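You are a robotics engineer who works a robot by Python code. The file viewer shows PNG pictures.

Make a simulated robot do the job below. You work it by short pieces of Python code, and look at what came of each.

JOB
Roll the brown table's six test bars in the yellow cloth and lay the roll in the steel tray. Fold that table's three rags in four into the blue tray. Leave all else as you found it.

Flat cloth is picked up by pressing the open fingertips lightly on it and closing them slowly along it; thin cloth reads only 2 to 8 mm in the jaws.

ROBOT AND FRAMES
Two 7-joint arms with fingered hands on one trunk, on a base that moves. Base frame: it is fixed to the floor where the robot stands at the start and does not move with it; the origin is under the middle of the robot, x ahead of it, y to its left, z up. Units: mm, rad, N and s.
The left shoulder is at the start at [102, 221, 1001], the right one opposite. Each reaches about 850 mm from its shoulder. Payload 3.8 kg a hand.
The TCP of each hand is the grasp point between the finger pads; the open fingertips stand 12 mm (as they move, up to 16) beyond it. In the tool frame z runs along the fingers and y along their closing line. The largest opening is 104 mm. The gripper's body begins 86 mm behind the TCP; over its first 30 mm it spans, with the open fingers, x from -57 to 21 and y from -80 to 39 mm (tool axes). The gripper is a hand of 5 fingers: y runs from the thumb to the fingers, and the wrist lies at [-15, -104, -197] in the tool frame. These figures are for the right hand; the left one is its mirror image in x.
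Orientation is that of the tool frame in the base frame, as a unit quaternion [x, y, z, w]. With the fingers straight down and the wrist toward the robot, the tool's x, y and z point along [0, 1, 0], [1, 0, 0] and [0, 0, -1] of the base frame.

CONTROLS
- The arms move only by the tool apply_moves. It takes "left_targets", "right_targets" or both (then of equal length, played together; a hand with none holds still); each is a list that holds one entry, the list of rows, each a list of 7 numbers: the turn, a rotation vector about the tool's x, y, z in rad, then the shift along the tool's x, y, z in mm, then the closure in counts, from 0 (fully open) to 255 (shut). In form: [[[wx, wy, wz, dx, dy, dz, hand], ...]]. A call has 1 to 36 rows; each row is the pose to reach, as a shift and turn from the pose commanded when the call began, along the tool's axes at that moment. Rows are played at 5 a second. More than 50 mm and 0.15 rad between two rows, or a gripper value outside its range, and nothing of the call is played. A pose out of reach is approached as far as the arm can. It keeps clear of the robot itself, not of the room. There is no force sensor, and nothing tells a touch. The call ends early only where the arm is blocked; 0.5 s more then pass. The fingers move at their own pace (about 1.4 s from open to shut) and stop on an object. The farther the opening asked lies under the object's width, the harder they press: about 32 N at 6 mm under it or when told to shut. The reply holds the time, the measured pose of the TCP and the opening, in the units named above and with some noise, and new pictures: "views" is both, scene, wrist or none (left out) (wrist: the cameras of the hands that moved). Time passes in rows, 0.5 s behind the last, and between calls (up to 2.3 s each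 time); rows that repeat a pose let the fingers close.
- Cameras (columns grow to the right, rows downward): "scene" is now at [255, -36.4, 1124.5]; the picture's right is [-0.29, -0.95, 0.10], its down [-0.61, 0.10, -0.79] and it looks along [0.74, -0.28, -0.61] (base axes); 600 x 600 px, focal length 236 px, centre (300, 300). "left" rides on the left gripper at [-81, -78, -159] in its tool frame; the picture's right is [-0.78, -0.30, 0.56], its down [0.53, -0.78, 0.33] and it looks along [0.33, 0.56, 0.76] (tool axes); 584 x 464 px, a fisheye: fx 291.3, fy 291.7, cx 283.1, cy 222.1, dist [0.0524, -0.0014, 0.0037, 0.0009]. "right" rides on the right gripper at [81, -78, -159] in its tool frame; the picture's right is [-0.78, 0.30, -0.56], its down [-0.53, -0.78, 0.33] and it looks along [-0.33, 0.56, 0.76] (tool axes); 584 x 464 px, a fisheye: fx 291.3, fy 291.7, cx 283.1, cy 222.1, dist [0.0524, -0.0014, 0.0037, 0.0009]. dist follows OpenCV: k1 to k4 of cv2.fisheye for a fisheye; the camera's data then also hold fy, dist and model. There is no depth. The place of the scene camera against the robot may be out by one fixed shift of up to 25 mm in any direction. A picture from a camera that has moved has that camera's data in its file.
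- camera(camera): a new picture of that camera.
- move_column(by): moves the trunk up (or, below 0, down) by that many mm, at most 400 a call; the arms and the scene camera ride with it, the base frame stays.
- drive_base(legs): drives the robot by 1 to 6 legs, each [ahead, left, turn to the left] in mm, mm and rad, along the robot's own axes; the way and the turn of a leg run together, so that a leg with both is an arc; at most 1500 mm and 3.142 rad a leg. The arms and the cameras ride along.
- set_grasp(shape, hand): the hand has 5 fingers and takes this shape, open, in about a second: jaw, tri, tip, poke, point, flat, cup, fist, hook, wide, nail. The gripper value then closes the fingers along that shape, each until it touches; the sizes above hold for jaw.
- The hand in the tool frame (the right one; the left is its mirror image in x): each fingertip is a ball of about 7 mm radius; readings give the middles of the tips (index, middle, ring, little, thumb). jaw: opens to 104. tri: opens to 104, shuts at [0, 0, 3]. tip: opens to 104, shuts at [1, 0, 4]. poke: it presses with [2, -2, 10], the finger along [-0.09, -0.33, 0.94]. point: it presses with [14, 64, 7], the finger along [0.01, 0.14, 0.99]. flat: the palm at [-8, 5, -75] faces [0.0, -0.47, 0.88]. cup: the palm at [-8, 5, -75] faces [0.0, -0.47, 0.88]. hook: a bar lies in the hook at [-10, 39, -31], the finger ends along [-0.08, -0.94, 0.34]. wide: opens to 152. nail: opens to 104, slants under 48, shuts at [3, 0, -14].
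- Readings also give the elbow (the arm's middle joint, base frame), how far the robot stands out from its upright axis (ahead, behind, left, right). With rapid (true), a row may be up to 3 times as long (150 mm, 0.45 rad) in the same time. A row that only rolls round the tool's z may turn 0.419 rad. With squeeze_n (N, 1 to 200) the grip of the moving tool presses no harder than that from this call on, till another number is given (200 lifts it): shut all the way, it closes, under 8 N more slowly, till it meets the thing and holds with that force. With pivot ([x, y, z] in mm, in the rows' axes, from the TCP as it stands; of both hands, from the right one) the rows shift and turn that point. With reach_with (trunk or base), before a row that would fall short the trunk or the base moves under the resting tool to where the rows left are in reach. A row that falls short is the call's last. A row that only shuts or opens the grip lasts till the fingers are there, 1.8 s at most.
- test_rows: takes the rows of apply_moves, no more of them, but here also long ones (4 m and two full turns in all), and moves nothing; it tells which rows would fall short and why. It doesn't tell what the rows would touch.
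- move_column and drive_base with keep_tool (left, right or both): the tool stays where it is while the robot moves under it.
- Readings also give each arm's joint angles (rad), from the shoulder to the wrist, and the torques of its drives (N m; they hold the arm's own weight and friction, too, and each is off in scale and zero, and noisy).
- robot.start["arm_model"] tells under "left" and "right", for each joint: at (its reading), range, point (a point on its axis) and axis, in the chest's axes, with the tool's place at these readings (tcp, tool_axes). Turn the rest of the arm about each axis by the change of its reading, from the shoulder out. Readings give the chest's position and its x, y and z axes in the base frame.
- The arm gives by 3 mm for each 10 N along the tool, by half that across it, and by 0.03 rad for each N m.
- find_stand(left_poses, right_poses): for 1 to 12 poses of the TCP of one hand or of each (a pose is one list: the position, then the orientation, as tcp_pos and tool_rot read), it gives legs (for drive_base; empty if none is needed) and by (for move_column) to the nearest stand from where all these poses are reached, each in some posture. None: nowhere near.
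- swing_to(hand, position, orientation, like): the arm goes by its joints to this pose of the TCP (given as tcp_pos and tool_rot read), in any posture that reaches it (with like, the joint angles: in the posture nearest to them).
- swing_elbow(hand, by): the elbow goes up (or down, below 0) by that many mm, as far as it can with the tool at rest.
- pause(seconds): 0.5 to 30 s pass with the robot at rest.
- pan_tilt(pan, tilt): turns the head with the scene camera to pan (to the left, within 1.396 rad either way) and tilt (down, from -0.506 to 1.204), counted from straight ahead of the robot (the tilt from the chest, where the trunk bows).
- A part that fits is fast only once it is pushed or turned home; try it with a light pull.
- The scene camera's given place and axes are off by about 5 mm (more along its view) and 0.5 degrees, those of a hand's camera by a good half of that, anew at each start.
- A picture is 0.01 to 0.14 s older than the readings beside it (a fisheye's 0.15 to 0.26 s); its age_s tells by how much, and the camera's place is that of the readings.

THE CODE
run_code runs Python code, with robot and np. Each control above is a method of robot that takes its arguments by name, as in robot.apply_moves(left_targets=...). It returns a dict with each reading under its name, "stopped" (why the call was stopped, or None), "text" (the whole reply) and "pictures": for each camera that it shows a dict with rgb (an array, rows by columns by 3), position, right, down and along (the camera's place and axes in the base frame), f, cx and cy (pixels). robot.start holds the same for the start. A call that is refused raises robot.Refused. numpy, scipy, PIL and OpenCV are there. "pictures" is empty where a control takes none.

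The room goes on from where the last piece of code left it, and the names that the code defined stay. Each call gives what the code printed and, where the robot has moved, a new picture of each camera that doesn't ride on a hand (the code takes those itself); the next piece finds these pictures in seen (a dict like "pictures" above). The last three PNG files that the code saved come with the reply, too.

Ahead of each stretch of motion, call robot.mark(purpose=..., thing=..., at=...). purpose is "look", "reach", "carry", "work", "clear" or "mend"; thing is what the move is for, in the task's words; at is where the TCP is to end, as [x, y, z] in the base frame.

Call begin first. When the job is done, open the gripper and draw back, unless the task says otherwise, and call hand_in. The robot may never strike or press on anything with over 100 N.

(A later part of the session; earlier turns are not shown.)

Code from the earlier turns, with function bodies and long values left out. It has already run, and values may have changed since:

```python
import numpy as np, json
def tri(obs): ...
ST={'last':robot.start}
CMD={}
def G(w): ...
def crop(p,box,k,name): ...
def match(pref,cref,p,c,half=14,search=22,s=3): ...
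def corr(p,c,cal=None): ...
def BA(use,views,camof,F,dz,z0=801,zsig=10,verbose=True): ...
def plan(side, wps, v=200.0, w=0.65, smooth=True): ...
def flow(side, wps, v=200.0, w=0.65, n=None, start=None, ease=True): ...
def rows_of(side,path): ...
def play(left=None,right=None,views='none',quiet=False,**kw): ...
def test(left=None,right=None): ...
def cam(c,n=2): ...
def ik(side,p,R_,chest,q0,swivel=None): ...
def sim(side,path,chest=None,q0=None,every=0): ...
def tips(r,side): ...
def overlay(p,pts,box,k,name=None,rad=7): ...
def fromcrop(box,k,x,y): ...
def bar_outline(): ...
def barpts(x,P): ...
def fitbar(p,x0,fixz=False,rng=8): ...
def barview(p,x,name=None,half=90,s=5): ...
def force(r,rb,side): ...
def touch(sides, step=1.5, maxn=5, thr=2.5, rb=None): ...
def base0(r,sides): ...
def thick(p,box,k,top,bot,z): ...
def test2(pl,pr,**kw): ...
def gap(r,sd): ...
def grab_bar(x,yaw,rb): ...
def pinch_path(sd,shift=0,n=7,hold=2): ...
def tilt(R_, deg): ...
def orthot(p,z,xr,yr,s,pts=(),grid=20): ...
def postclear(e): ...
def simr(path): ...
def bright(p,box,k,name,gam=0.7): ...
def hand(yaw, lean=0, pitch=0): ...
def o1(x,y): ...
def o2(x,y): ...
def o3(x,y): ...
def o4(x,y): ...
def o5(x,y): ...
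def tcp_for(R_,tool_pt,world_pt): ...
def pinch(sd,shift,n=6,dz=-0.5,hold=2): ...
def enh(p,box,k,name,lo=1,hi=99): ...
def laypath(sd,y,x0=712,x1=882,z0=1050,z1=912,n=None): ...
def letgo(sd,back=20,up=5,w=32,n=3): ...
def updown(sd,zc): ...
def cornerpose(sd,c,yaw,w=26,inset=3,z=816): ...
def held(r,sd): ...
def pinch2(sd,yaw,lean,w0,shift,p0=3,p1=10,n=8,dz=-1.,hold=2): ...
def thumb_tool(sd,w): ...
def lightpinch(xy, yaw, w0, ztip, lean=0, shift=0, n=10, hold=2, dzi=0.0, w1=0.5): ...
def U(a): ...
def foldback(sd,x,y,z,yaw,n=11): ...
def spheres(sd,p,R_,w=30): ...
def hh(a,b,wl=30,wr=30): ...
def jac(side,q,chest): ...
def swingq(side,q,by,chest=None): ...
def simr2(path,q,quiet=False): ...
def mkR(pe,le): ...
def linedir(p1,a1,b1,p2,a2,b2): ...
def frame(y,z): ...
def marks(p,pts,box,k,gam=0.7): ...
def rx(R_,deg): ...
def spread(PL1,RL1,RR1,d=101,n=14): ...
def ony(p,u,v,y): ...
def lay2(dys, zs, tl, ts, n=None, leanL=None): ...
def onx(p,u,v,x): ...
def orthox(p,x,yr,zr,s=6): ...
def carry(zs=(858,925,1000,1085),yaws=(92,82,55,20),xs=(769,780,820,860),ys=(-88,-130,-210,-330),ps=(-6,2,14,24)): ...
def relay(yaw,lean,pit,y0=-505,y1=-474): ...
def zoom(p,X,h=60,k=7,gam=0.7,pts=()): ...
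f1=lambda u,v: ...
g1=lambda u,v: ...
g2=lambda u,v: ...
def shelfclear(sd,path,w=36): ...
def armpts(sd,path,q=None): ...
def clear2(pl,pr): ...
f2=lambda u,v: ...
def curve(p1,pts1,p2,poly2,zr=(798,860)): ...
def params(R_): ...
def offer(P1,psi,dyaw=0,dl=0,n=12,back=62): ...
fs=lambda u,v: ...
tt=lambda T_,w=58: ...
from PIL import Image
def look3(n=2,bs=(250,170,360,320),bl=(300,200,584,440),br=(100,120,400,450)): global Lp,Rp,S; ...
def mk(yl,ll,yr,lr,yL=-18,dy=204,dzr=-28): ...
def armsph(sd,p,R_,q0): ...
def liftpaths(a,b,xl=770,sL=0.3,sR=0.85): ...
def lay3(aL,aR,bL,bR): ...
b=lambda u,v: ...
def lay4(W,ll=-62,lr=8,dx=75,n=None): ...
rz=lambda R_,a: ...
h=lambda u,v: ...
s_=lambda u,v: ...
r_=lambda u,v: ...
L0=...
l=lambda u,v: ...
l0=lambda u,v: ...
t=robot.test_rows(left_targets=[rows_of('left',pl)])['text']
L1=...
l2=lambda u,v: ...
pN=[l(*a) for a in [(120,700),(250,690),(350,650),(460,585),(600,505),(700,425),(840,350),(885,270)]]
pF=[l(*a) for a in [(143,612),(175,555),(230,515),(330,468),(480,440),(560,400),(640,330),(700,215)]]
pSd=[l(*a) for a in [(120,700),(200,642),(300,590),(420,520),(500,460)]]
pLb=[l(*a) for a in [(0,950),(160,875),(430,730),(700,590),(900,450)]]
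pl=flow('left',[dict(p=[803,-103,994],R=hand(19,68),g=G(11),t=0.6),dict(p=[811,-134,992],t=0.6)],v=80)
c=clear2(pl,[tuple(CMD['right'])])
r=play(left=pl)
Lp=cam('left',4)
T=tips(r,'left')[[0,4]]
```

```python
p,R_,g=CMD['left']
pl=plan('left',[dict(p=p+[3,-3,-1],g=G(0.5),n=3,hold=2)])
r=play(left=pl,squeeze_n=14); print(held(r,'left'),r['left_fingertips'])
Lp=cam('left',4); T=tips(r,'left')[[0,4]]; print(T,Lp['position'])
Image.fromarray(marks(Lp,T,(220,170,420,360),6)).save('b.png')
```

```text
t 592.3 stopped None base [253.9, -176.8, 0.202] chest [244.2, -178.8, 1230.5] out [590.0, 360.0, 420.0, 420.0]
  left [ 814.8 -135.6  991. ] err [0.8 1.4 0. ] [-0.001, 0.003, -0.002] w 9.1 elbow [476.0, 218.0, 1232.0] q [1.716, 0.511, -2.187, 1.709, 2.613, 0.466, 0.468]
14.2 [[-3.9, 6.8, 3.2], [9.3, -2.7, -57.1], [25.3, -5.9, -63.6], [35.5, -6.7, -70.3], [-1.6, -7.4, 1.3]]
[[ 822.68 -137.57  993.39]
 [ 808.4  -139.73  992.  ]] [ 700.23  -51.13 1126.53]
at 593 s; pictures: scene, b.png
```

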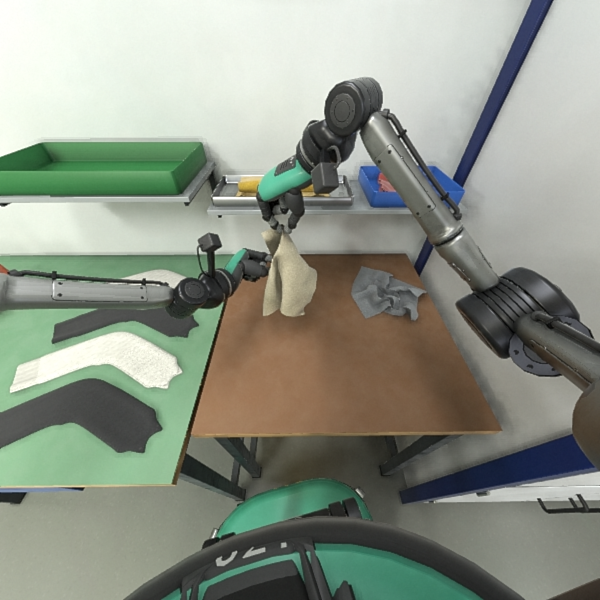

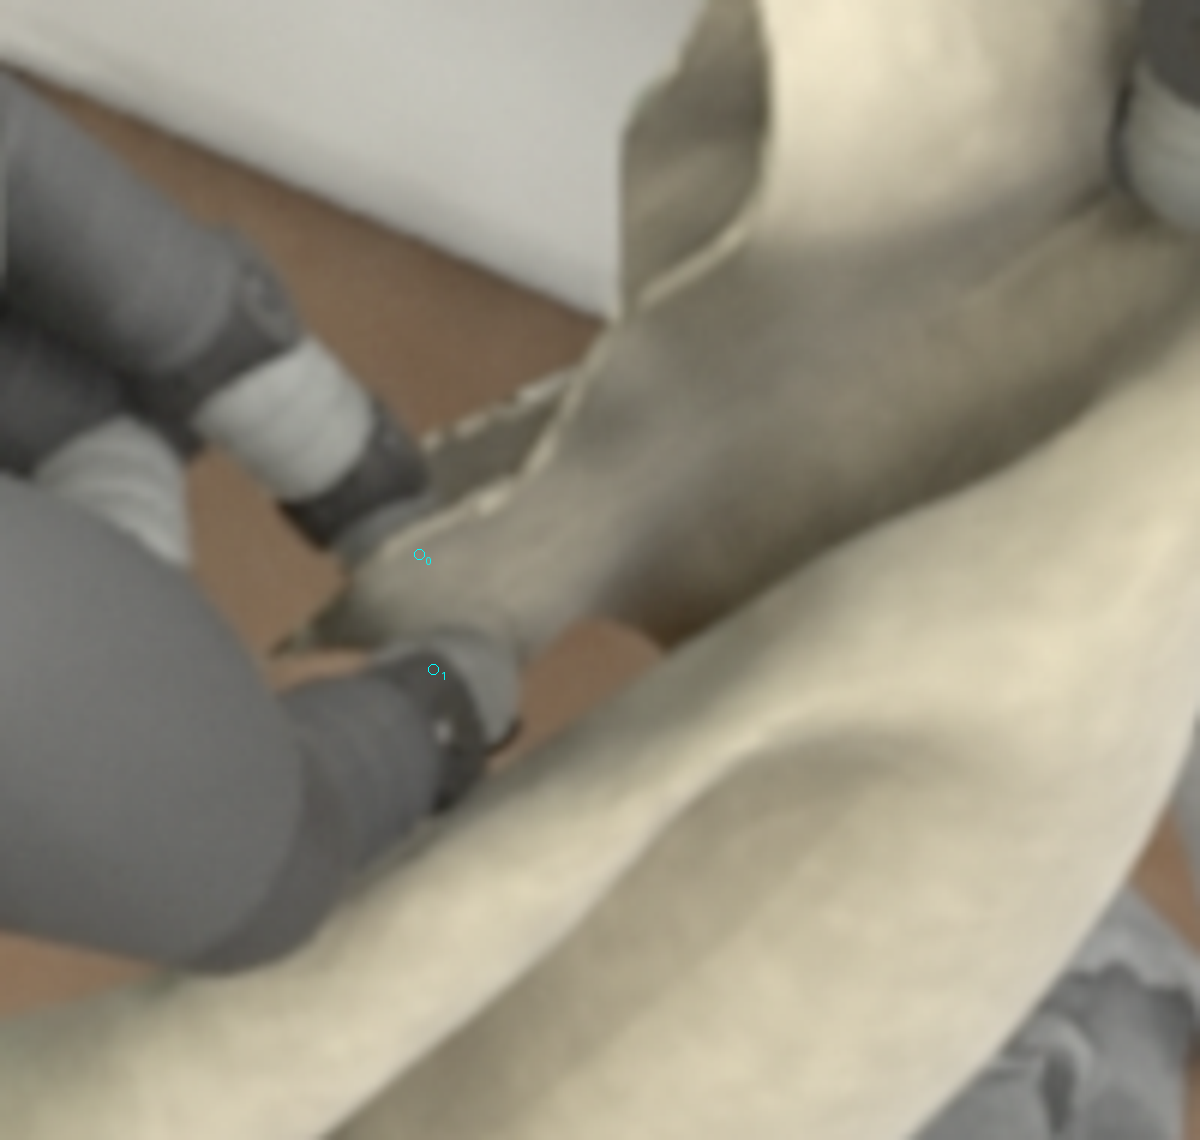

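```python
pl=flow('left',[dict(p=[800,-85,1025],R=hand(0,58),t=0.8),dict(p=[786,-72,1095],R=hand(-18,36),t=0.8),dict(p=[782,-88,1150],R=hand(-30,18),t=0.7)],v=130,n=12)
pr=flow('right',[dict(p=[795,-166,1098],R=hand(74,8),t=0.8),dict(p=[795,-180,1100],R=hand(70,0),t=0.8),dict(p=[795,-186,1104],R=hand(66,-8),t=0.7)],v=130,n=len(pl))
print([int(np.linalg.norm(a[0]-b[0])) for a,b in zip(pl,pr)]); sim('left',pl,every=2); m=simr(pr); c=clear2(pl,pr); print(c); test2(pl,pr)
```

```text
[106, 107, 108, 109, 107, 106, 106, 107, 109, 109, 109, 109]
0 [ 810.65 -120.48  996.14] elbow [ 464.28  233.82 1233.22] [1.72, 0.58, -2.16, 1.7, 2.49, 0.32, 0.5] 0.1
2 [ 803.94  -93.98 1012.7 ] elbow [ 439.34  260.01 1217.4 ] [1.64, 0.71, -1.95, 1.65, 2.26, -0.02, 0.51] 0.0
4 [ 797.    -81.03 1035.89] elbow [ 433.23  265.65 1219.04] [1.63, 0.74, -1.81, 1.61, 2.21, -0.31, 0.42] 0.0
6 [ 789.46  -73.72 1071.25] elbow [ 437.97  260.32 1251.14] [1.76, 0.72, -1.81, 1.57, 2.17, -0.54, 0.37] 0.0
8 [ 784.95  -72.59 1105.25] elbow [ 446.48  246.89 1279.62] [1.87, 0.66, -1.8, 1.52, 2.14, -0.73, 0.3] 0.0
10 [ 782.43  -80.9  1135.52] elbow [ 454.34  229.32 1306.1 ] [1.96, 0.58, -1.79, 1.49, 2.09, -0.84, 0.24] 0.0
left end elbow [ 459.15  217.34 1318.89] wrist [ 729.15   29.32 1332.92] q [2.01, 0.54, -1.79, 1.46, 2.07, -0.9, 0.21] worst 0.1 min-y elbow [ 459.15  217.34 1318.89]
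post clearance of the elbow centre 160 at [ 579.97 -462.28 1099.49] end elbow [ 581.52 -459.73 1101.09] q [1.04, 0.47, -0.45, 1.59, 1.23, -1.69, -0.22] err 0.1
([76, 81, 84, 84, 79, 72, 67, 61, 54, 48, 42, 38], -522)
12 every row is in reach
at 594 s; pictures: scene
```

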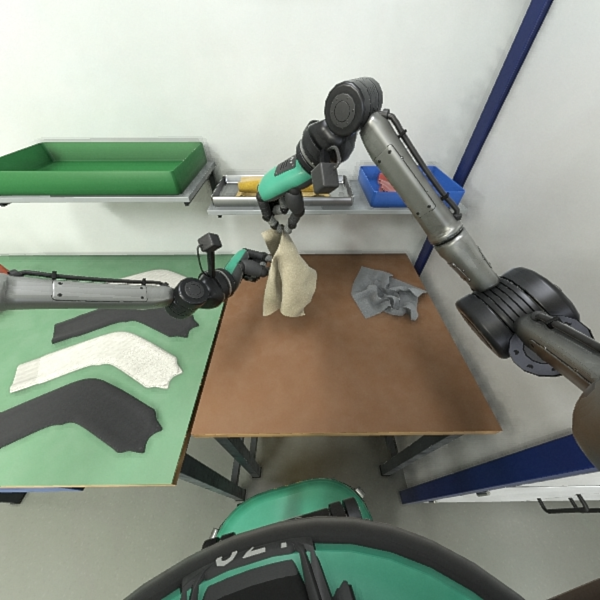

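```python
robot.mark(purpose='mend',thing='cream rag',at=[782,-88,1150])
r=play(left=pl,right=pr); print(held(r,'left'),held(r,'right'))
S=cam('scene',1);Lp=cam('left',1);Rp=cam('right',1)
crop(S,(200,150,370,340),6,'a.png'); Image.fromarray(Lp['rgb']).resize((1168,928),Image.LANCZOS).save('b.png');Image.fromarray(Rp['rgb']).resize((1168,928),Image.LANCZOS).save('c.png')
```

```text
t 596.4 stopped None base [253.9, -176.8, 0.202] chest [244.8, -179.3, 1227.9] out [610.0, 360.0, 420.0, 420.0]
  left [ 782.3  -88.3 1150.1] err [ 0.3 -0.3  0.1] [0.001, 0.002, -0.005] w 8.7 elbow [457.9, 215.9, 1322.0] q [2.035, 0.532, -1.813, 1.464, 2.094, -0.888, 0.211]
  right [ 795.8 -186.8 1102.9] err [ 0.8 -0.8 -1.1] [-0.006, -0.003, 0.001] w 11.0 elbow [582.2, -459.8, 1098.2] q [1.042, 0.475, -0.447, 1.593, 1.23, -1.689, -0.215]
13.2 13.1
at 597 s; pictures: scene, a.png, b.png, c.png
```

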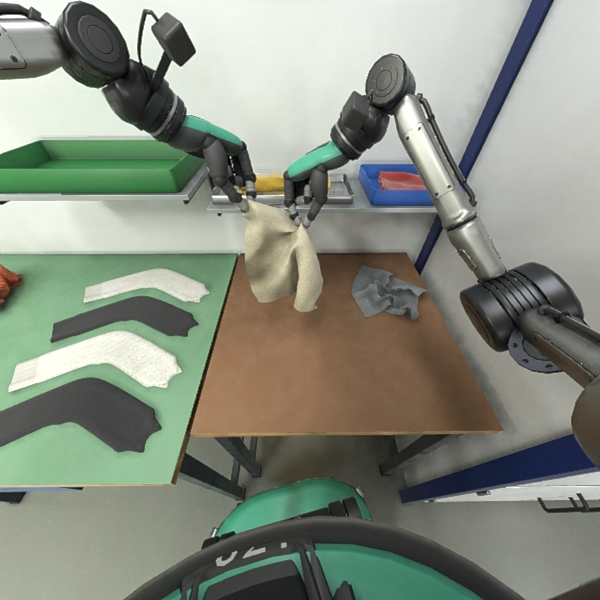

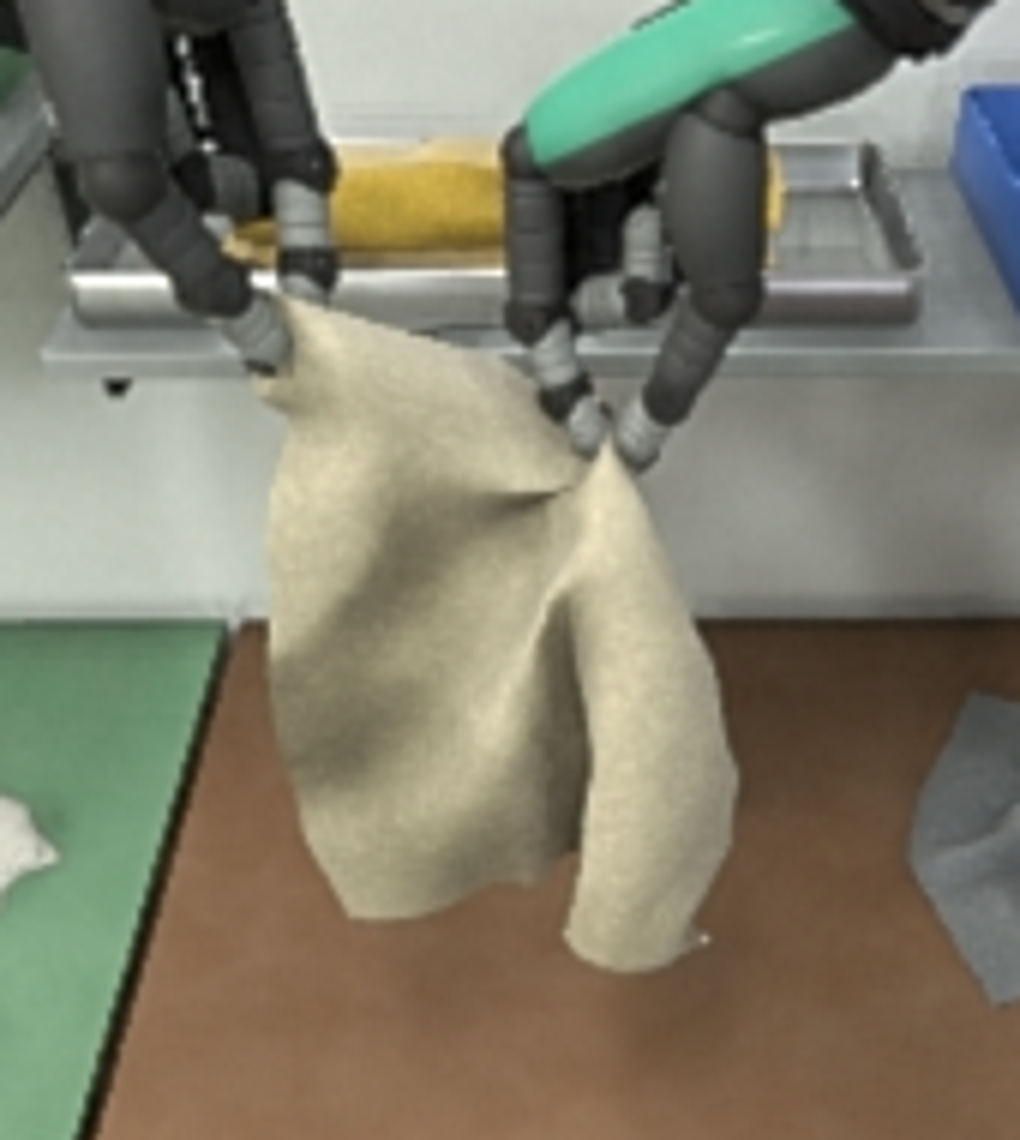

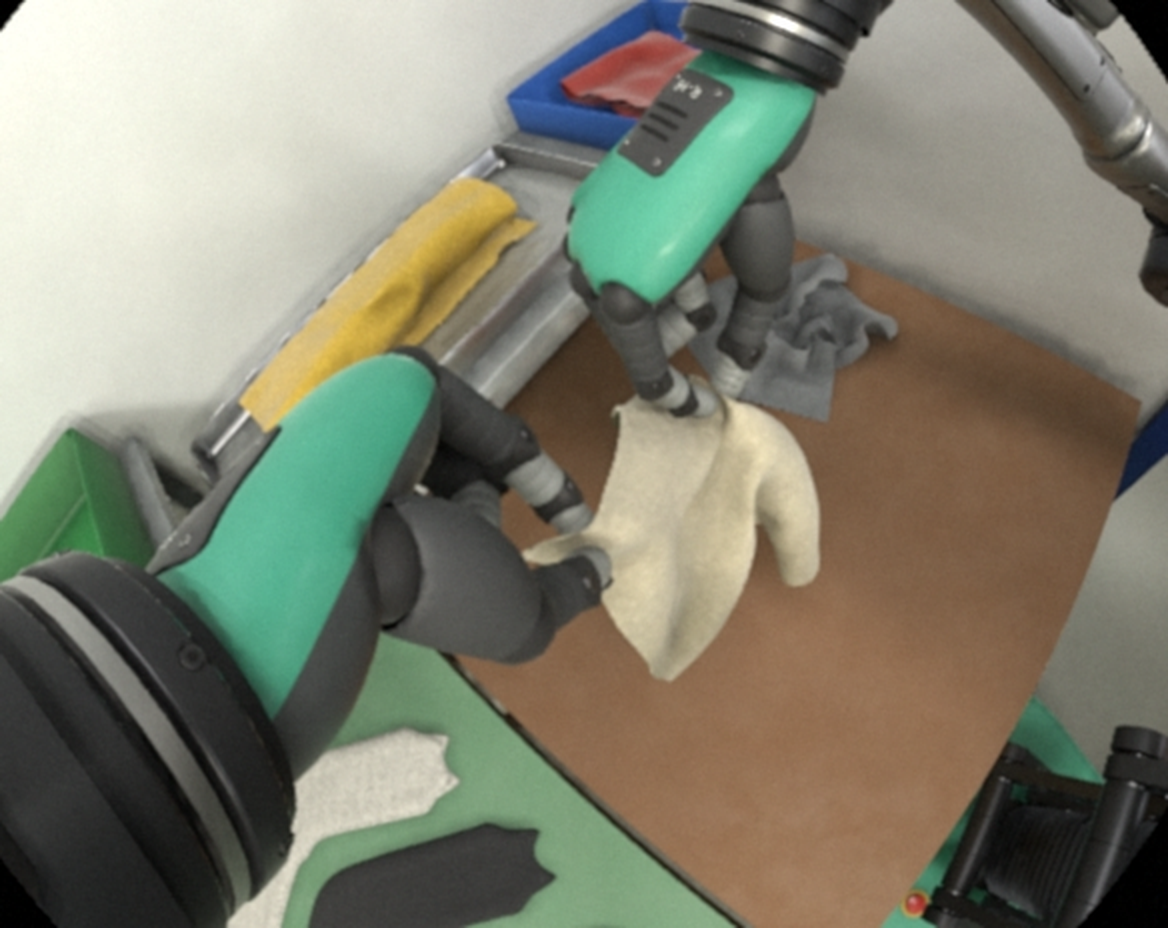

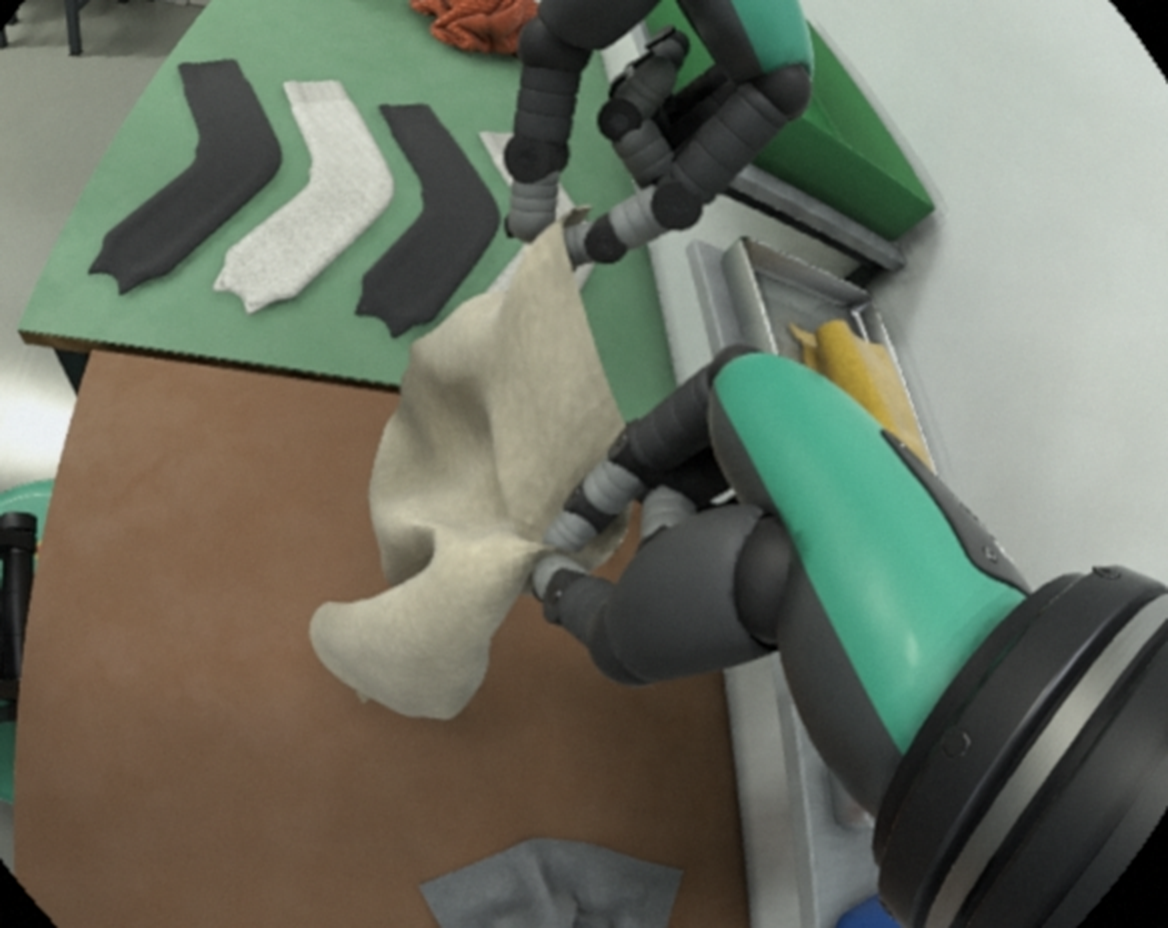

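```python
PR,RR,_=CMD['right']
pr=flow('right',[dict(p=PR+[0,0,-3],g=G(22),t=0.5),dict(p=[815,-225,1095],R=hand(48,0),g=G(40),t=0.7),dict(p=[835,-262,1040],R=hand(-5,8),t=1.5)],v=150)
pl=flow('left',[dict(t=0.5),dict(p=[785,-95,1160],R=hand(-32,10),t=0.7),dict(p=[788,-110,1172],R=hand(-38,-8),t=1.5)],v=130,n=len(pr))
sim('left',pl); m=simr(pr); c=clear2(pl,pr); print(c,shelfclear('right',pr,40))
if test2(pl,pr) and m>100 and min(c[0])>15 and len(pl)==len(pr):
    robot.mark(purpose='clear',thing='cream rag',at=[835,-262,1040])
    r=play(left=pl,right=pr); print(held(r,'left'))
    S=cam('scene',1);Lp=cam('left',1);Rp=cam('right',1)
    crop(S,(200,150,370,340),6,'a.png'); Image.fromarray(Lp['rgb']).resize((1168,928),Image.LANCZOS).save('b.png');Image.fromarray(Rp['rgb']).resize((1168,928),Image.LANCZOS).save('c.png')
```

```text
left end elbow [ 459.71  171.76 1372.8 ] wrist [ 697.95  -55.59 1369.43] q [2.22, 0.37, -1.9, 1.52, 1.84, -0.91, 0.23] worst 0.1 min-y elbow [ 459.71  171.76 1372.8 ]
post clearance of the elbow centre 124 at [ 563.19 -498.19 1089.26] end elbow [ 566.1  -476.34 1078.78] q [0.95, 0.54, -0.67, 1.81, 0.37, -1.86, 0.81] err 0.0
([35, 32, 32, 41, 55, 66, 71, 75, 70, 68, 56, 40, 24, 8], -558) 20
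14 every row is in reach
at 599 s; pictures: scene
```

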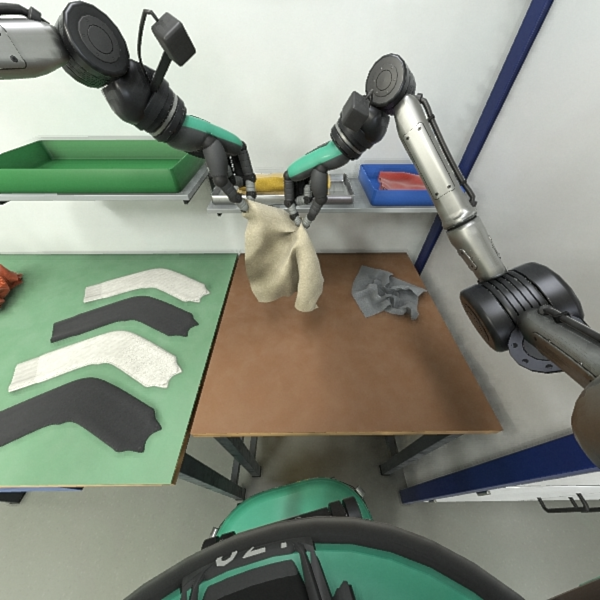

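```python
pr=flow('right',[dict(p=PR+[0,0,-3],g=G(22),t=0.5),dict(p=[815,-225,1090],R=hand(48,0),g=G(40),t=0.7),dict(p=[825,-270,985],R=tilt(hand(-15,-8),15),t=1.7)],v=150)
pl=flow('left',[dict(t=0.5),dict(p=[785,-92,1160],R=hand(-32,10),t=0.7),dict(p=[788,-100,1172],R=hand(-38,-5),t=1.7)],v=130,n=len(pr))
sim('left',pl); m=simr(pr); c=clear2(pl,pr); print(c,shelfclear('right',pr,40))
if test2(pl,pr) and m>100 and min(c[0])>15 and len(pl)==len(pr):
    robot.mark(purpose='clear',thing='cream rag',at=[825,-270,985])
    r=play(left=pl,right=pr); print(held(r,'left'))
    S=cam('scene',1);Lp=cam('left',1);Rp=cam('right',1)
    crop(S,(200,150,370,340),6,'a.png'); Image.fromarray(Lp['rgb']).resize((1168,928),Image.LANCZOS).save('b.png');Image.fromarray(Rp['rgb']).resize((1168,928),Image.LANCZOS).save('c.png')
```

```text
left end elbow [ 458.76  181.92 1364.96] wrist [ 704.32  -37.47 1369.81] q [2.19, 0.41, -1.88, 1.5, 1.88, -0.92, 0.18] worst 0.1 min-y elbow [ 458.76  181.92 1364.96]
post clearance of the elbow centre 94 at [ 503.48 -527.85 1036.44] end elbow [ 475.17 -513.01 1004.5 ] q [0.46, 0.59, -0.46, 2.09, 0.06, -1.49, 1.1] err 0.0
([35, 32, 32, 43, 59, 71, 80, 91, 101, 105, 107, 100, 94, 87, 80], -587) 42
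15 every row is in reach
at 599 s; pictures: scene
```

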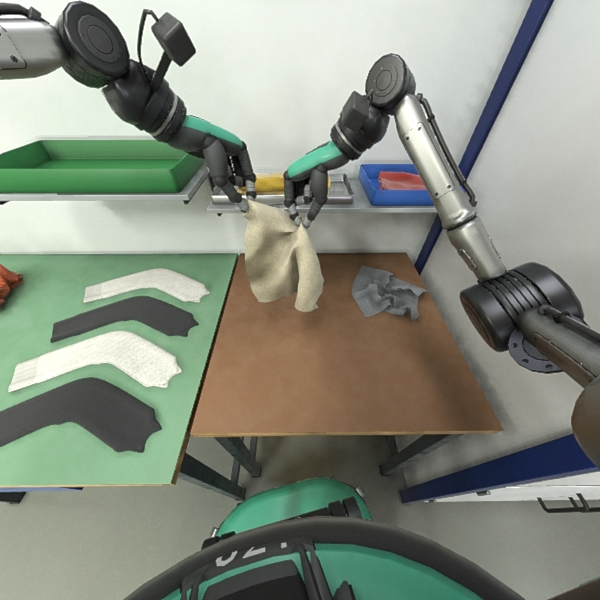

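```python
pr=flow('right',[dict(p=PR+[0,0,-3],g=G(22),t=0.5),dict(p=[822,-212,1088],R=hand(48,4),g=G(40),t=0.7),dict(p=[832,-242,985],R=tilt(hand(-20,0),12),t=1.7)],v=150)
pl=flow('left',[dict(t=0.5),dict(p=[785,-88,1160],R=hand(-32,10),t=0.7),dict(p=[788,-92,1172],R=hand(-38,-5),t=1.7)],v=130,n=len(pr))
sim('left',pl); m=simr(pr); c=clear2(pl,pr); print(c,shelfclear('right',pr,40))
if test2(pl,pr) and m>112 and min(c[0])>15 and len(pl)==len(pr):
    robot.mark(purpose='clear',thing='cream rag',at=[832,-242,985])
    r=play(left=pl,right=pr); print(held(r,'left'))
    S=cam('scene',1);Lp=cam('left',1);Rp=cam('right',1)
    crop(S,(200,150,370,340),6,'a.png'); Image.fromarray(Lp['rgb']).resize((1168,928),Image.LANCZOS).save('b.png');Image.fromarray(Rp['rgb']).resize((1168,928),Image.LANCZOS).save('c.png')
```

```text
left end elbow [ 456.35  187.16 1363.48] wrist [ 704.32  -29.47 1369.8 ] q [2.19, 0.43, -1.88, 1.51, 1.88, -0.92, 0.17] worst 0.1 min-y elbow [ 456.35  187.16 1363.48]
post clearance of the elbow centre 124 at [ 549.21 -498.19 1067.5 ] end elbow [ 523.01 -470.49 1022.41] q [0.69, 0.48, -0.66, 1.92, 0.01, -1.72, 1.15] err 0.0
([35, 32, 32, 39, 51, 58, 63, 71, 79, 82, 71, 61, 51, 42, 33, 27], -558) 32
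16 every row is in reach
t 603.0 stopped None base [253.9, -176.8, 0.202] chest [244.6, -178.5, 1229.6] out [600.0, 360.0, 390.0, 420.0]
  left [ 788.7  -91.2 1172.6] err [0.7 0.8 0.6] [-0.001, 0.006, -0.0] w 8.7 elbow [456.9, 189.0, 1362.1] q [2.175, 0.431, -1.866, 1.513, 1.861, -0.929, 0.176]
  right [ 832.9 -242.8  982.7] err [ 0.9 -0.8 -2.3] [-0.006, 0.001, 0.005] w 39.3 elbow [519.0, -470.1, 1020.9] q [0.672, 0.478, -0.651, 1.918, -0.01, -1.709, 1.154]
13.2
at 604 s; pictures: scene, a.png, b.png, c.png
```

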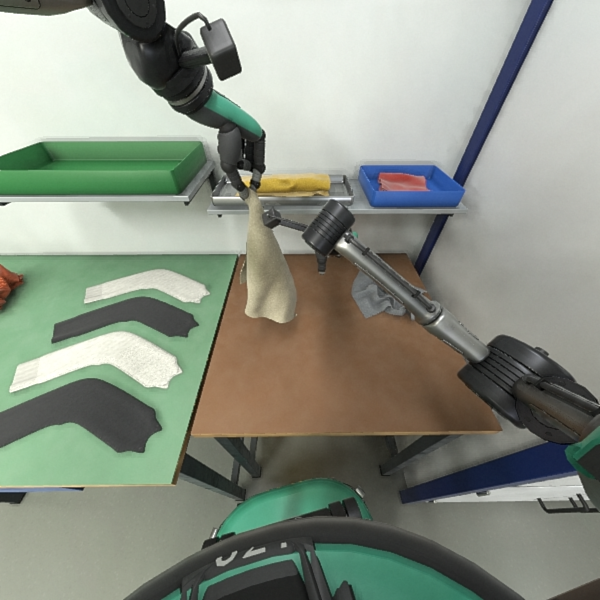

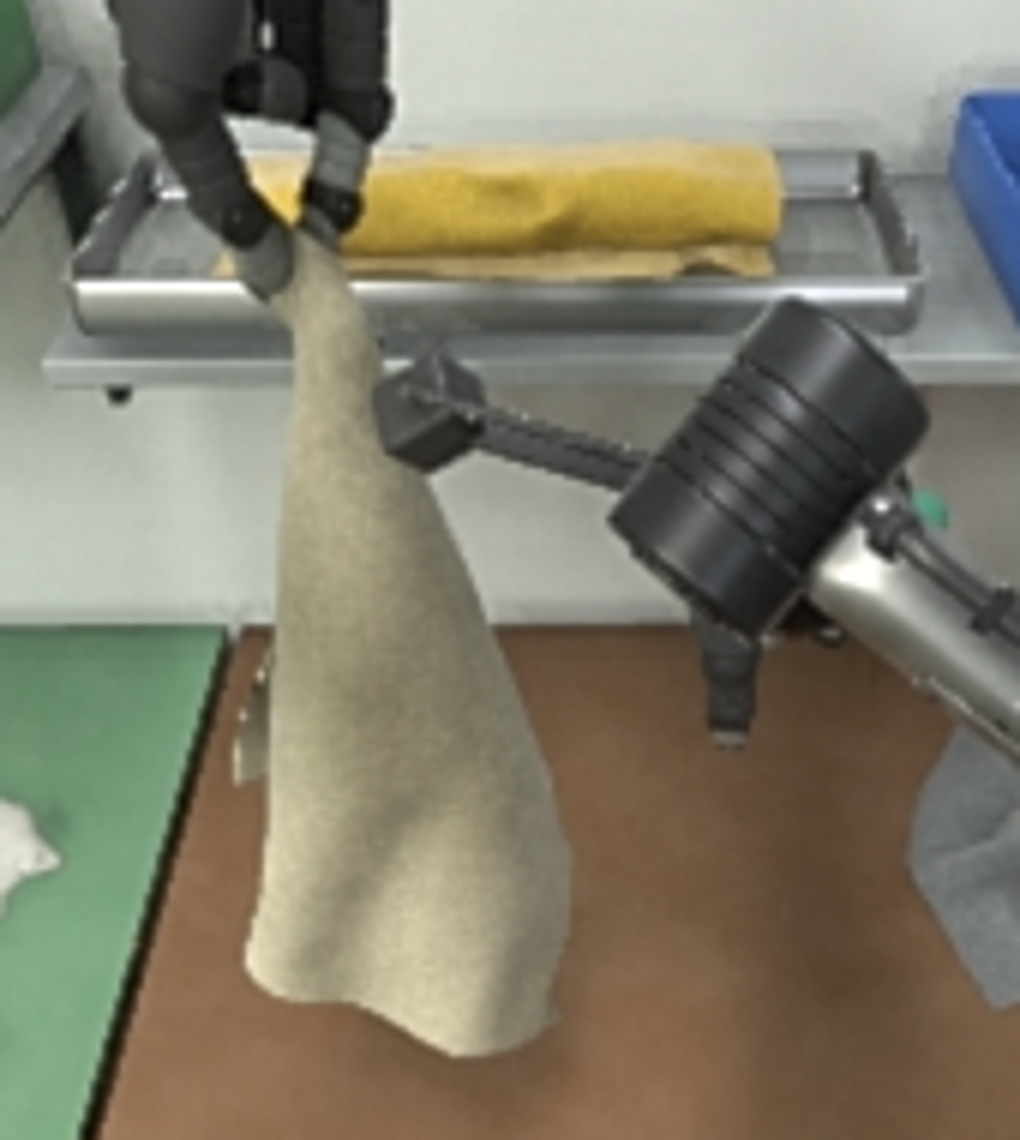

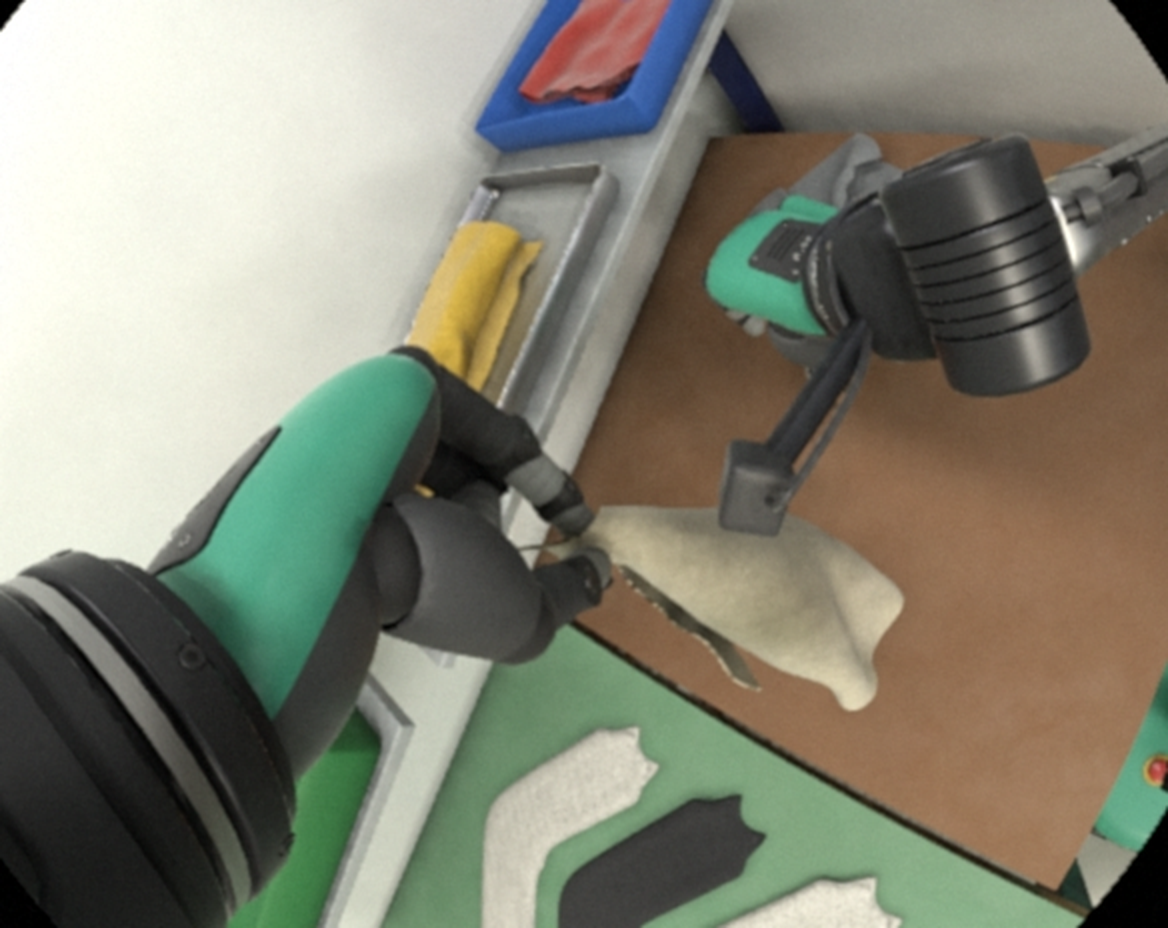

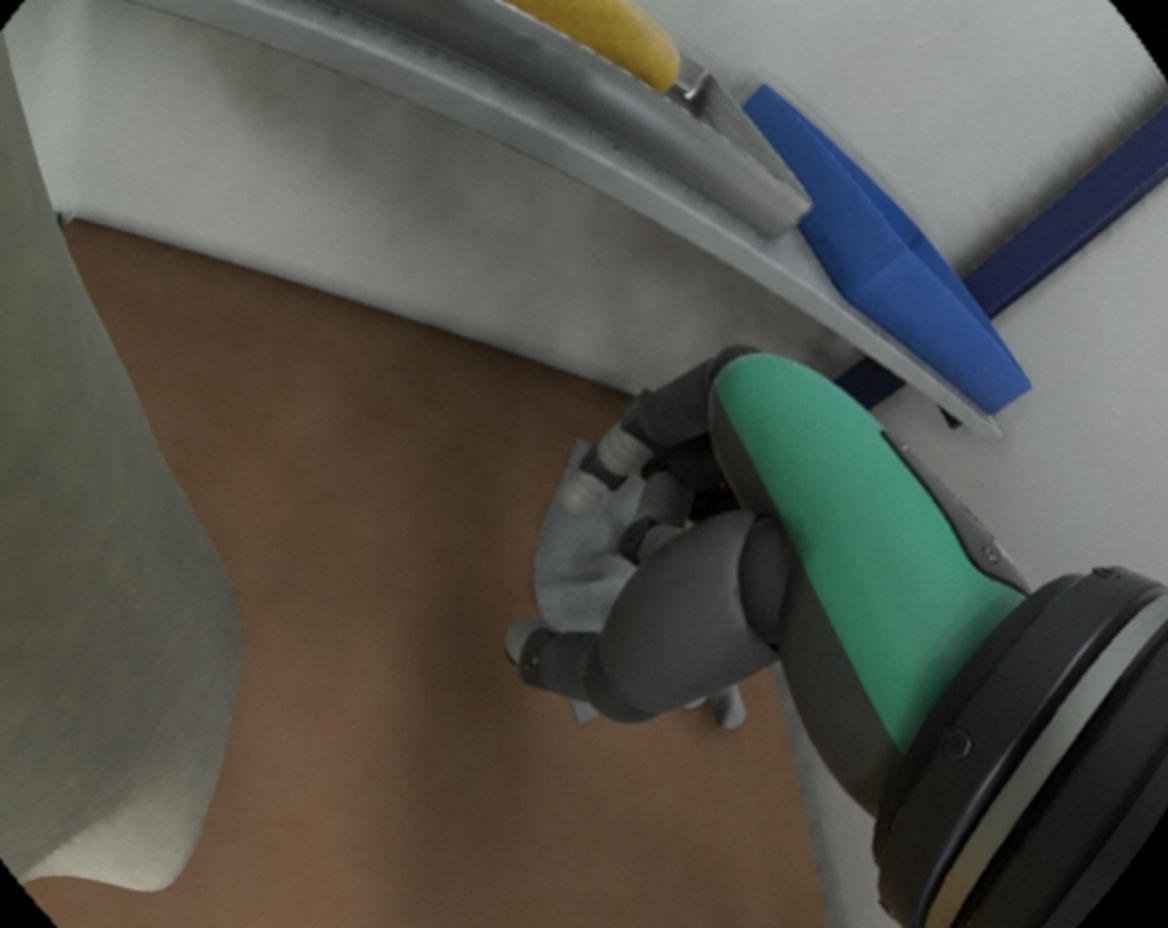

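```python
cam('scene',1); S=cam('scene',8);Lp=cam('left',5)
enh(S,(228,180,308,330),8,'a.png',0.5,99.7); enh(Lp,(250,235,470,375),6,'b.png',0.5,99.7); print(Lp['position'],tips(ST['last'],'left')[[0,4]])
```

```text
[ 665.77 -116.82 1323.64] [[ 791.85  -98.21 1169.06]
 [ 782.61  -88.6  1171.43]]
at 607 s; pictures: a.png, b.png
```

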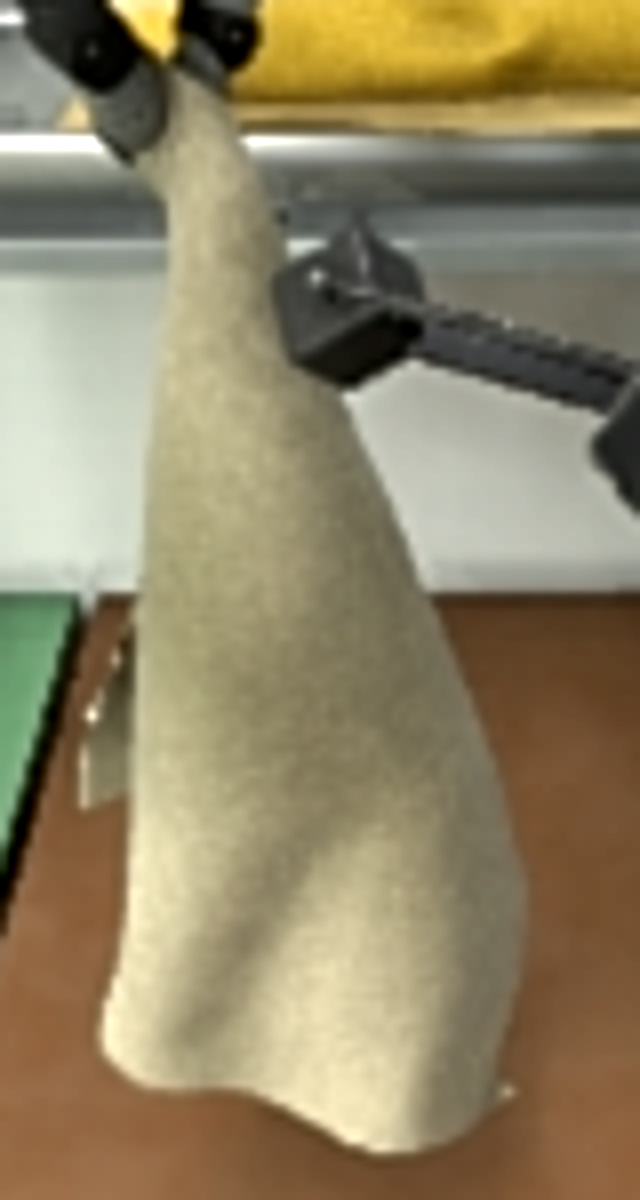

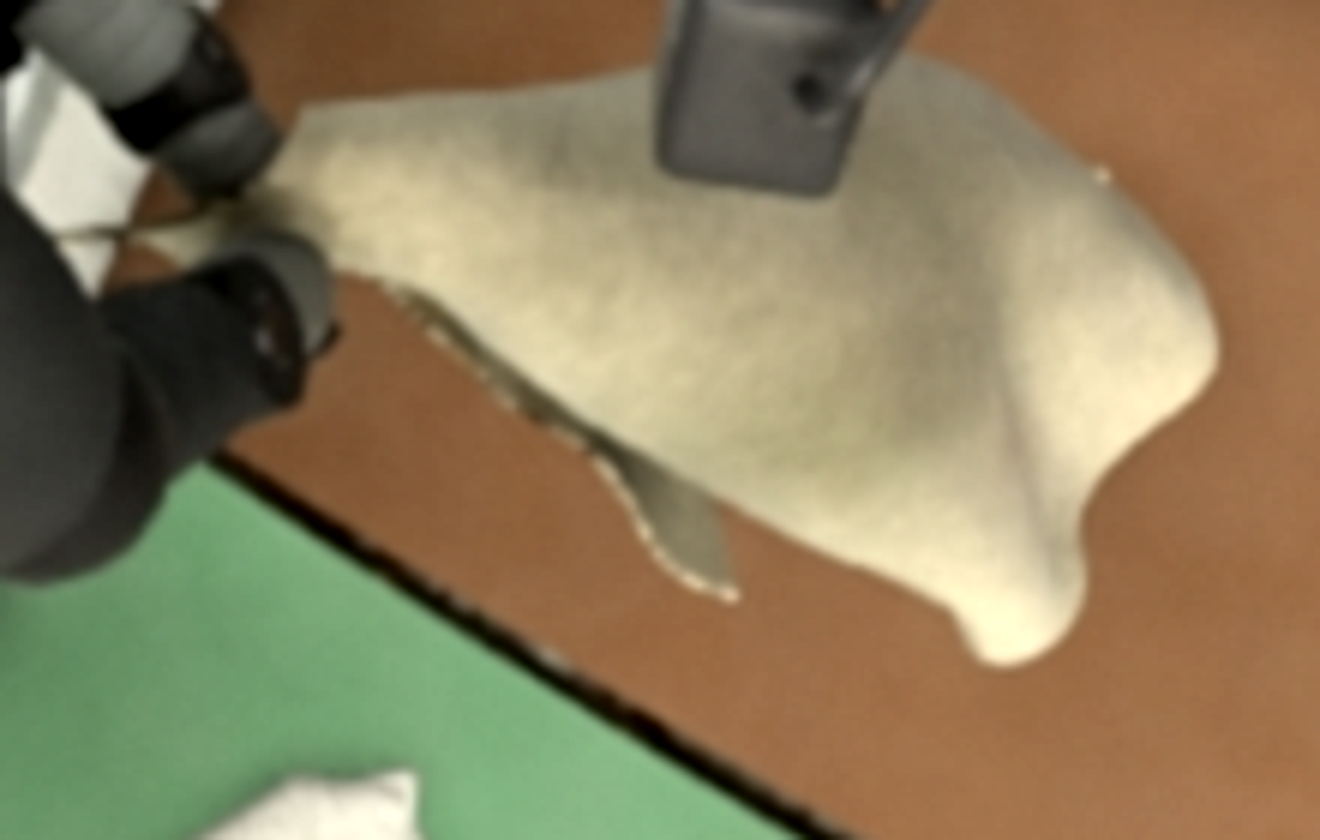

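```python
s_=lambda u,v:(228+u/8-0.5,180+v/8-0.5); l=lambda u,v:(250+u/6-0.5,235+v/6-0.5)
print('flap corner',tri([(S,*s_(82,808)),(Lp,*l(738,600))]))
print('low corner',tri([(S,*s_(512,1090)),(Lp,*l(1106,172))]))
print('left lobe',tri([(S,*s_(102,1035)),(Lp,*l(1000,665))]))
print('right lobe',tri([(S,*s_(400,1153)),(Lp,*l(1218,355))]))
pS=[s_(*a) for a in [(82,808),(82,750),(92,712),(115,660),(135,610),(160,500)]]
print('edge',curve(Lp,[l(*a) for a in [(690,580),(645,540),(600,460),(520,405)]],S,pS,zr=(900,1100)))
pS=[s_(*a) for a in [(82,808),(130,795),(200,790)]]
print('side',curve(Lp,[l(*a) for a in [(730,555),(720,510)]],S,pS,zr=(880,1000)))
```

```text
flap corner (array([782.56, -42.18, 974.08]), [1.2, 1.2])
low corner (array([ 773.77, -160.85,  857.77]), [1.7, 1.7])
left lobe (array([735.69, -47.11, 930.07]), [1.4, 1.4])
right lobe (array([ 725.16, -127.9 ,  887.59]), [2.7, 2.7])
edge [[ 799.38  -36.59  959.  ]
 [ 798.55  -47.2   994.75]
 [ 801.46  -62.62 1024.25]
 [ 816.68  -66.36 1033.5 ]]
side [[789.55 -47.75 970.  ]
 [797.24 -54.54 966.  ]]
at 607 s; pictures: none, as the robot has not moved
```

```python
for yl,ll,PL in [(-125,-15,[745,-90,1172]),(-130,-25,[730,-90,1172]),(-115,-15,[760,-90,1172])]:
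    pl=flow('left',[dict(p=PL,R=hand(yl,ll))],v=130); sim('left',pl)
for RW,PW in [(hand(-45,-70),[800,-250,950]),(hand(-50,-65),[790,-235,950]),(hand(-55,-70),[800,-250,950])]:
    pr=flow('right',[dict(p=[822,-246,970],R=hand(-45,-25,10)),dict(p=PW,R=RW)],v=130); simr(pr); print(len(pr),clear2(pl,pr))
```

```text
left end elbow [ 497.03  173.73 1285.99] wrist [ 774.99   16.5  1366.38] q [1.83, 0.35, -1.46, 1.14, 2.31, -1.56, -1.59] worst 0.0 min-y elbow [ 497.03  173.73 1285.99]
left end elbow [ 478.13  210.48 1273.19] wrist [ 743.73   34.82 1357.09] q [1.79, 0.5, -1.42, 1.35, 2.32, -1.44, -1.7] worst 0.0 min-y elbow [ 456.19  198.6  1353.22]
left end elbow [ 493.53  179.41 1288.6 ] wrist [ 771.04   20.09 1366.38] q [1.85, 0.38, -1.48, 1.17, 2.28, -1.44, -1.45] worst 0.0 min-y elbow [ 493.53  179.41 1288.6 ]
post clearance of the elbow centre 111 at [ 388.53 -520.13  972.72] end elbow [ 346.02 -527.93  970.26] q [-0.08, 0.54, -0.35, 2.13, -0.51, -0.79, 2.35] err 0.1
11 ([25, 25, 25, 26, 34, 55, 78, 102, 127, 153, 180], -587)
post clearance of the elbow centre 123 at [ 384.34 -509.53  966.51] end elbow [ 362.43 -514.06  964.81] q [-0.0, 0.51, -0.47, 2.16, -0.55, -1.04, 2.33] err 0.0
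10 ([25, 25, 25, 26, 36, 56, 78, 101, 125, 150, 148], -574)
post clearance of the elbow centre 124 at [ 396.01 -503.58  966.6 ] end elbow [ 358.92 -510.62  962.74] q [-0.01, 0.5, -0.47, 2.11, -0.69, -1.02, 2.49] err 0.0
11 ([25, 25, 25, 26, 33, 51, 71, 92, 115, 138, 161], -570)
at 607 s; pictures: none, as the robot has not moved
```

```python
pr=flow('right',[dict(p=[822,-243,970],R=hand(-47,-24,10)),dict(p=[795,-240,950],R=hand(-53,-65))],v=130,n=13)
pl=flow('left',[dict(p=[765,-88,1172],R=hand(-122,-15))],v=130,n=len(pr))
m=simr(pr); c=clear2(pl,pr); print(c)
if test2(pl,pr) and m>112 and min(c[0])>15 and len(pl)==len(pr):
    robot.mark(purpose='reach',thing='cream rag',at=[795,-240,950])
    r=play(left=pl,right=pr); print(held(r,'left'))
    S=cam('scene',1);Lp=cam('left',1);Rp=cam('right',1)
    crop(S,(200,150,370,340),6,'a.png'); Image.fromarray(Lp['rgb']).resize((1168,928),Image.LANCZOS).save('b.png');Image.fromarray(Rp['rgb']).resize((1168,928),Image.LANCZOS).save('c.png')
```

```text
post clearance of the elbow centre 124 at [ 386.12 -506.95  965.71] end elbow [ 369.9  -511.85  964.86] q [0.03, 0.51, -0.5, 2.14, -0.58, -1.1, 2.37] err 0.0
([24, 22, 21, 20, 20, 22, 36, 52, 69, 88, 108, 128, 149], -571)
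13 every row is in reach
t 610.0 stopped None base [253.9, -176.8, 0.202] chest [244.7, -179.0, 1229.1] out [620.0, 360.0, 350.0, 430.0]
  left [ 765.4  -87.7 1172.3] err [0.4 0.3 0.3] [0.002, 0.002, 0.006] w 8.7 elbow [501.9, 161.1, 1289.0] q [1.843, 0.307, -1.478, 1.037, 2.311, -1.555, -1.6]
  right [ 795.6 -240.1  948.3] err [ 0.6 -0.1 -1.7] [0.001, 0.001, -0.003] w 39.3 elbow [371.1, -513.0, 965.1] q [0.033, 0.517, -0.503, 2.136, -0.583, -1.091, 2.375]
13.9
at 611 s; pictures: scene, a.png, b.png, c.png
```

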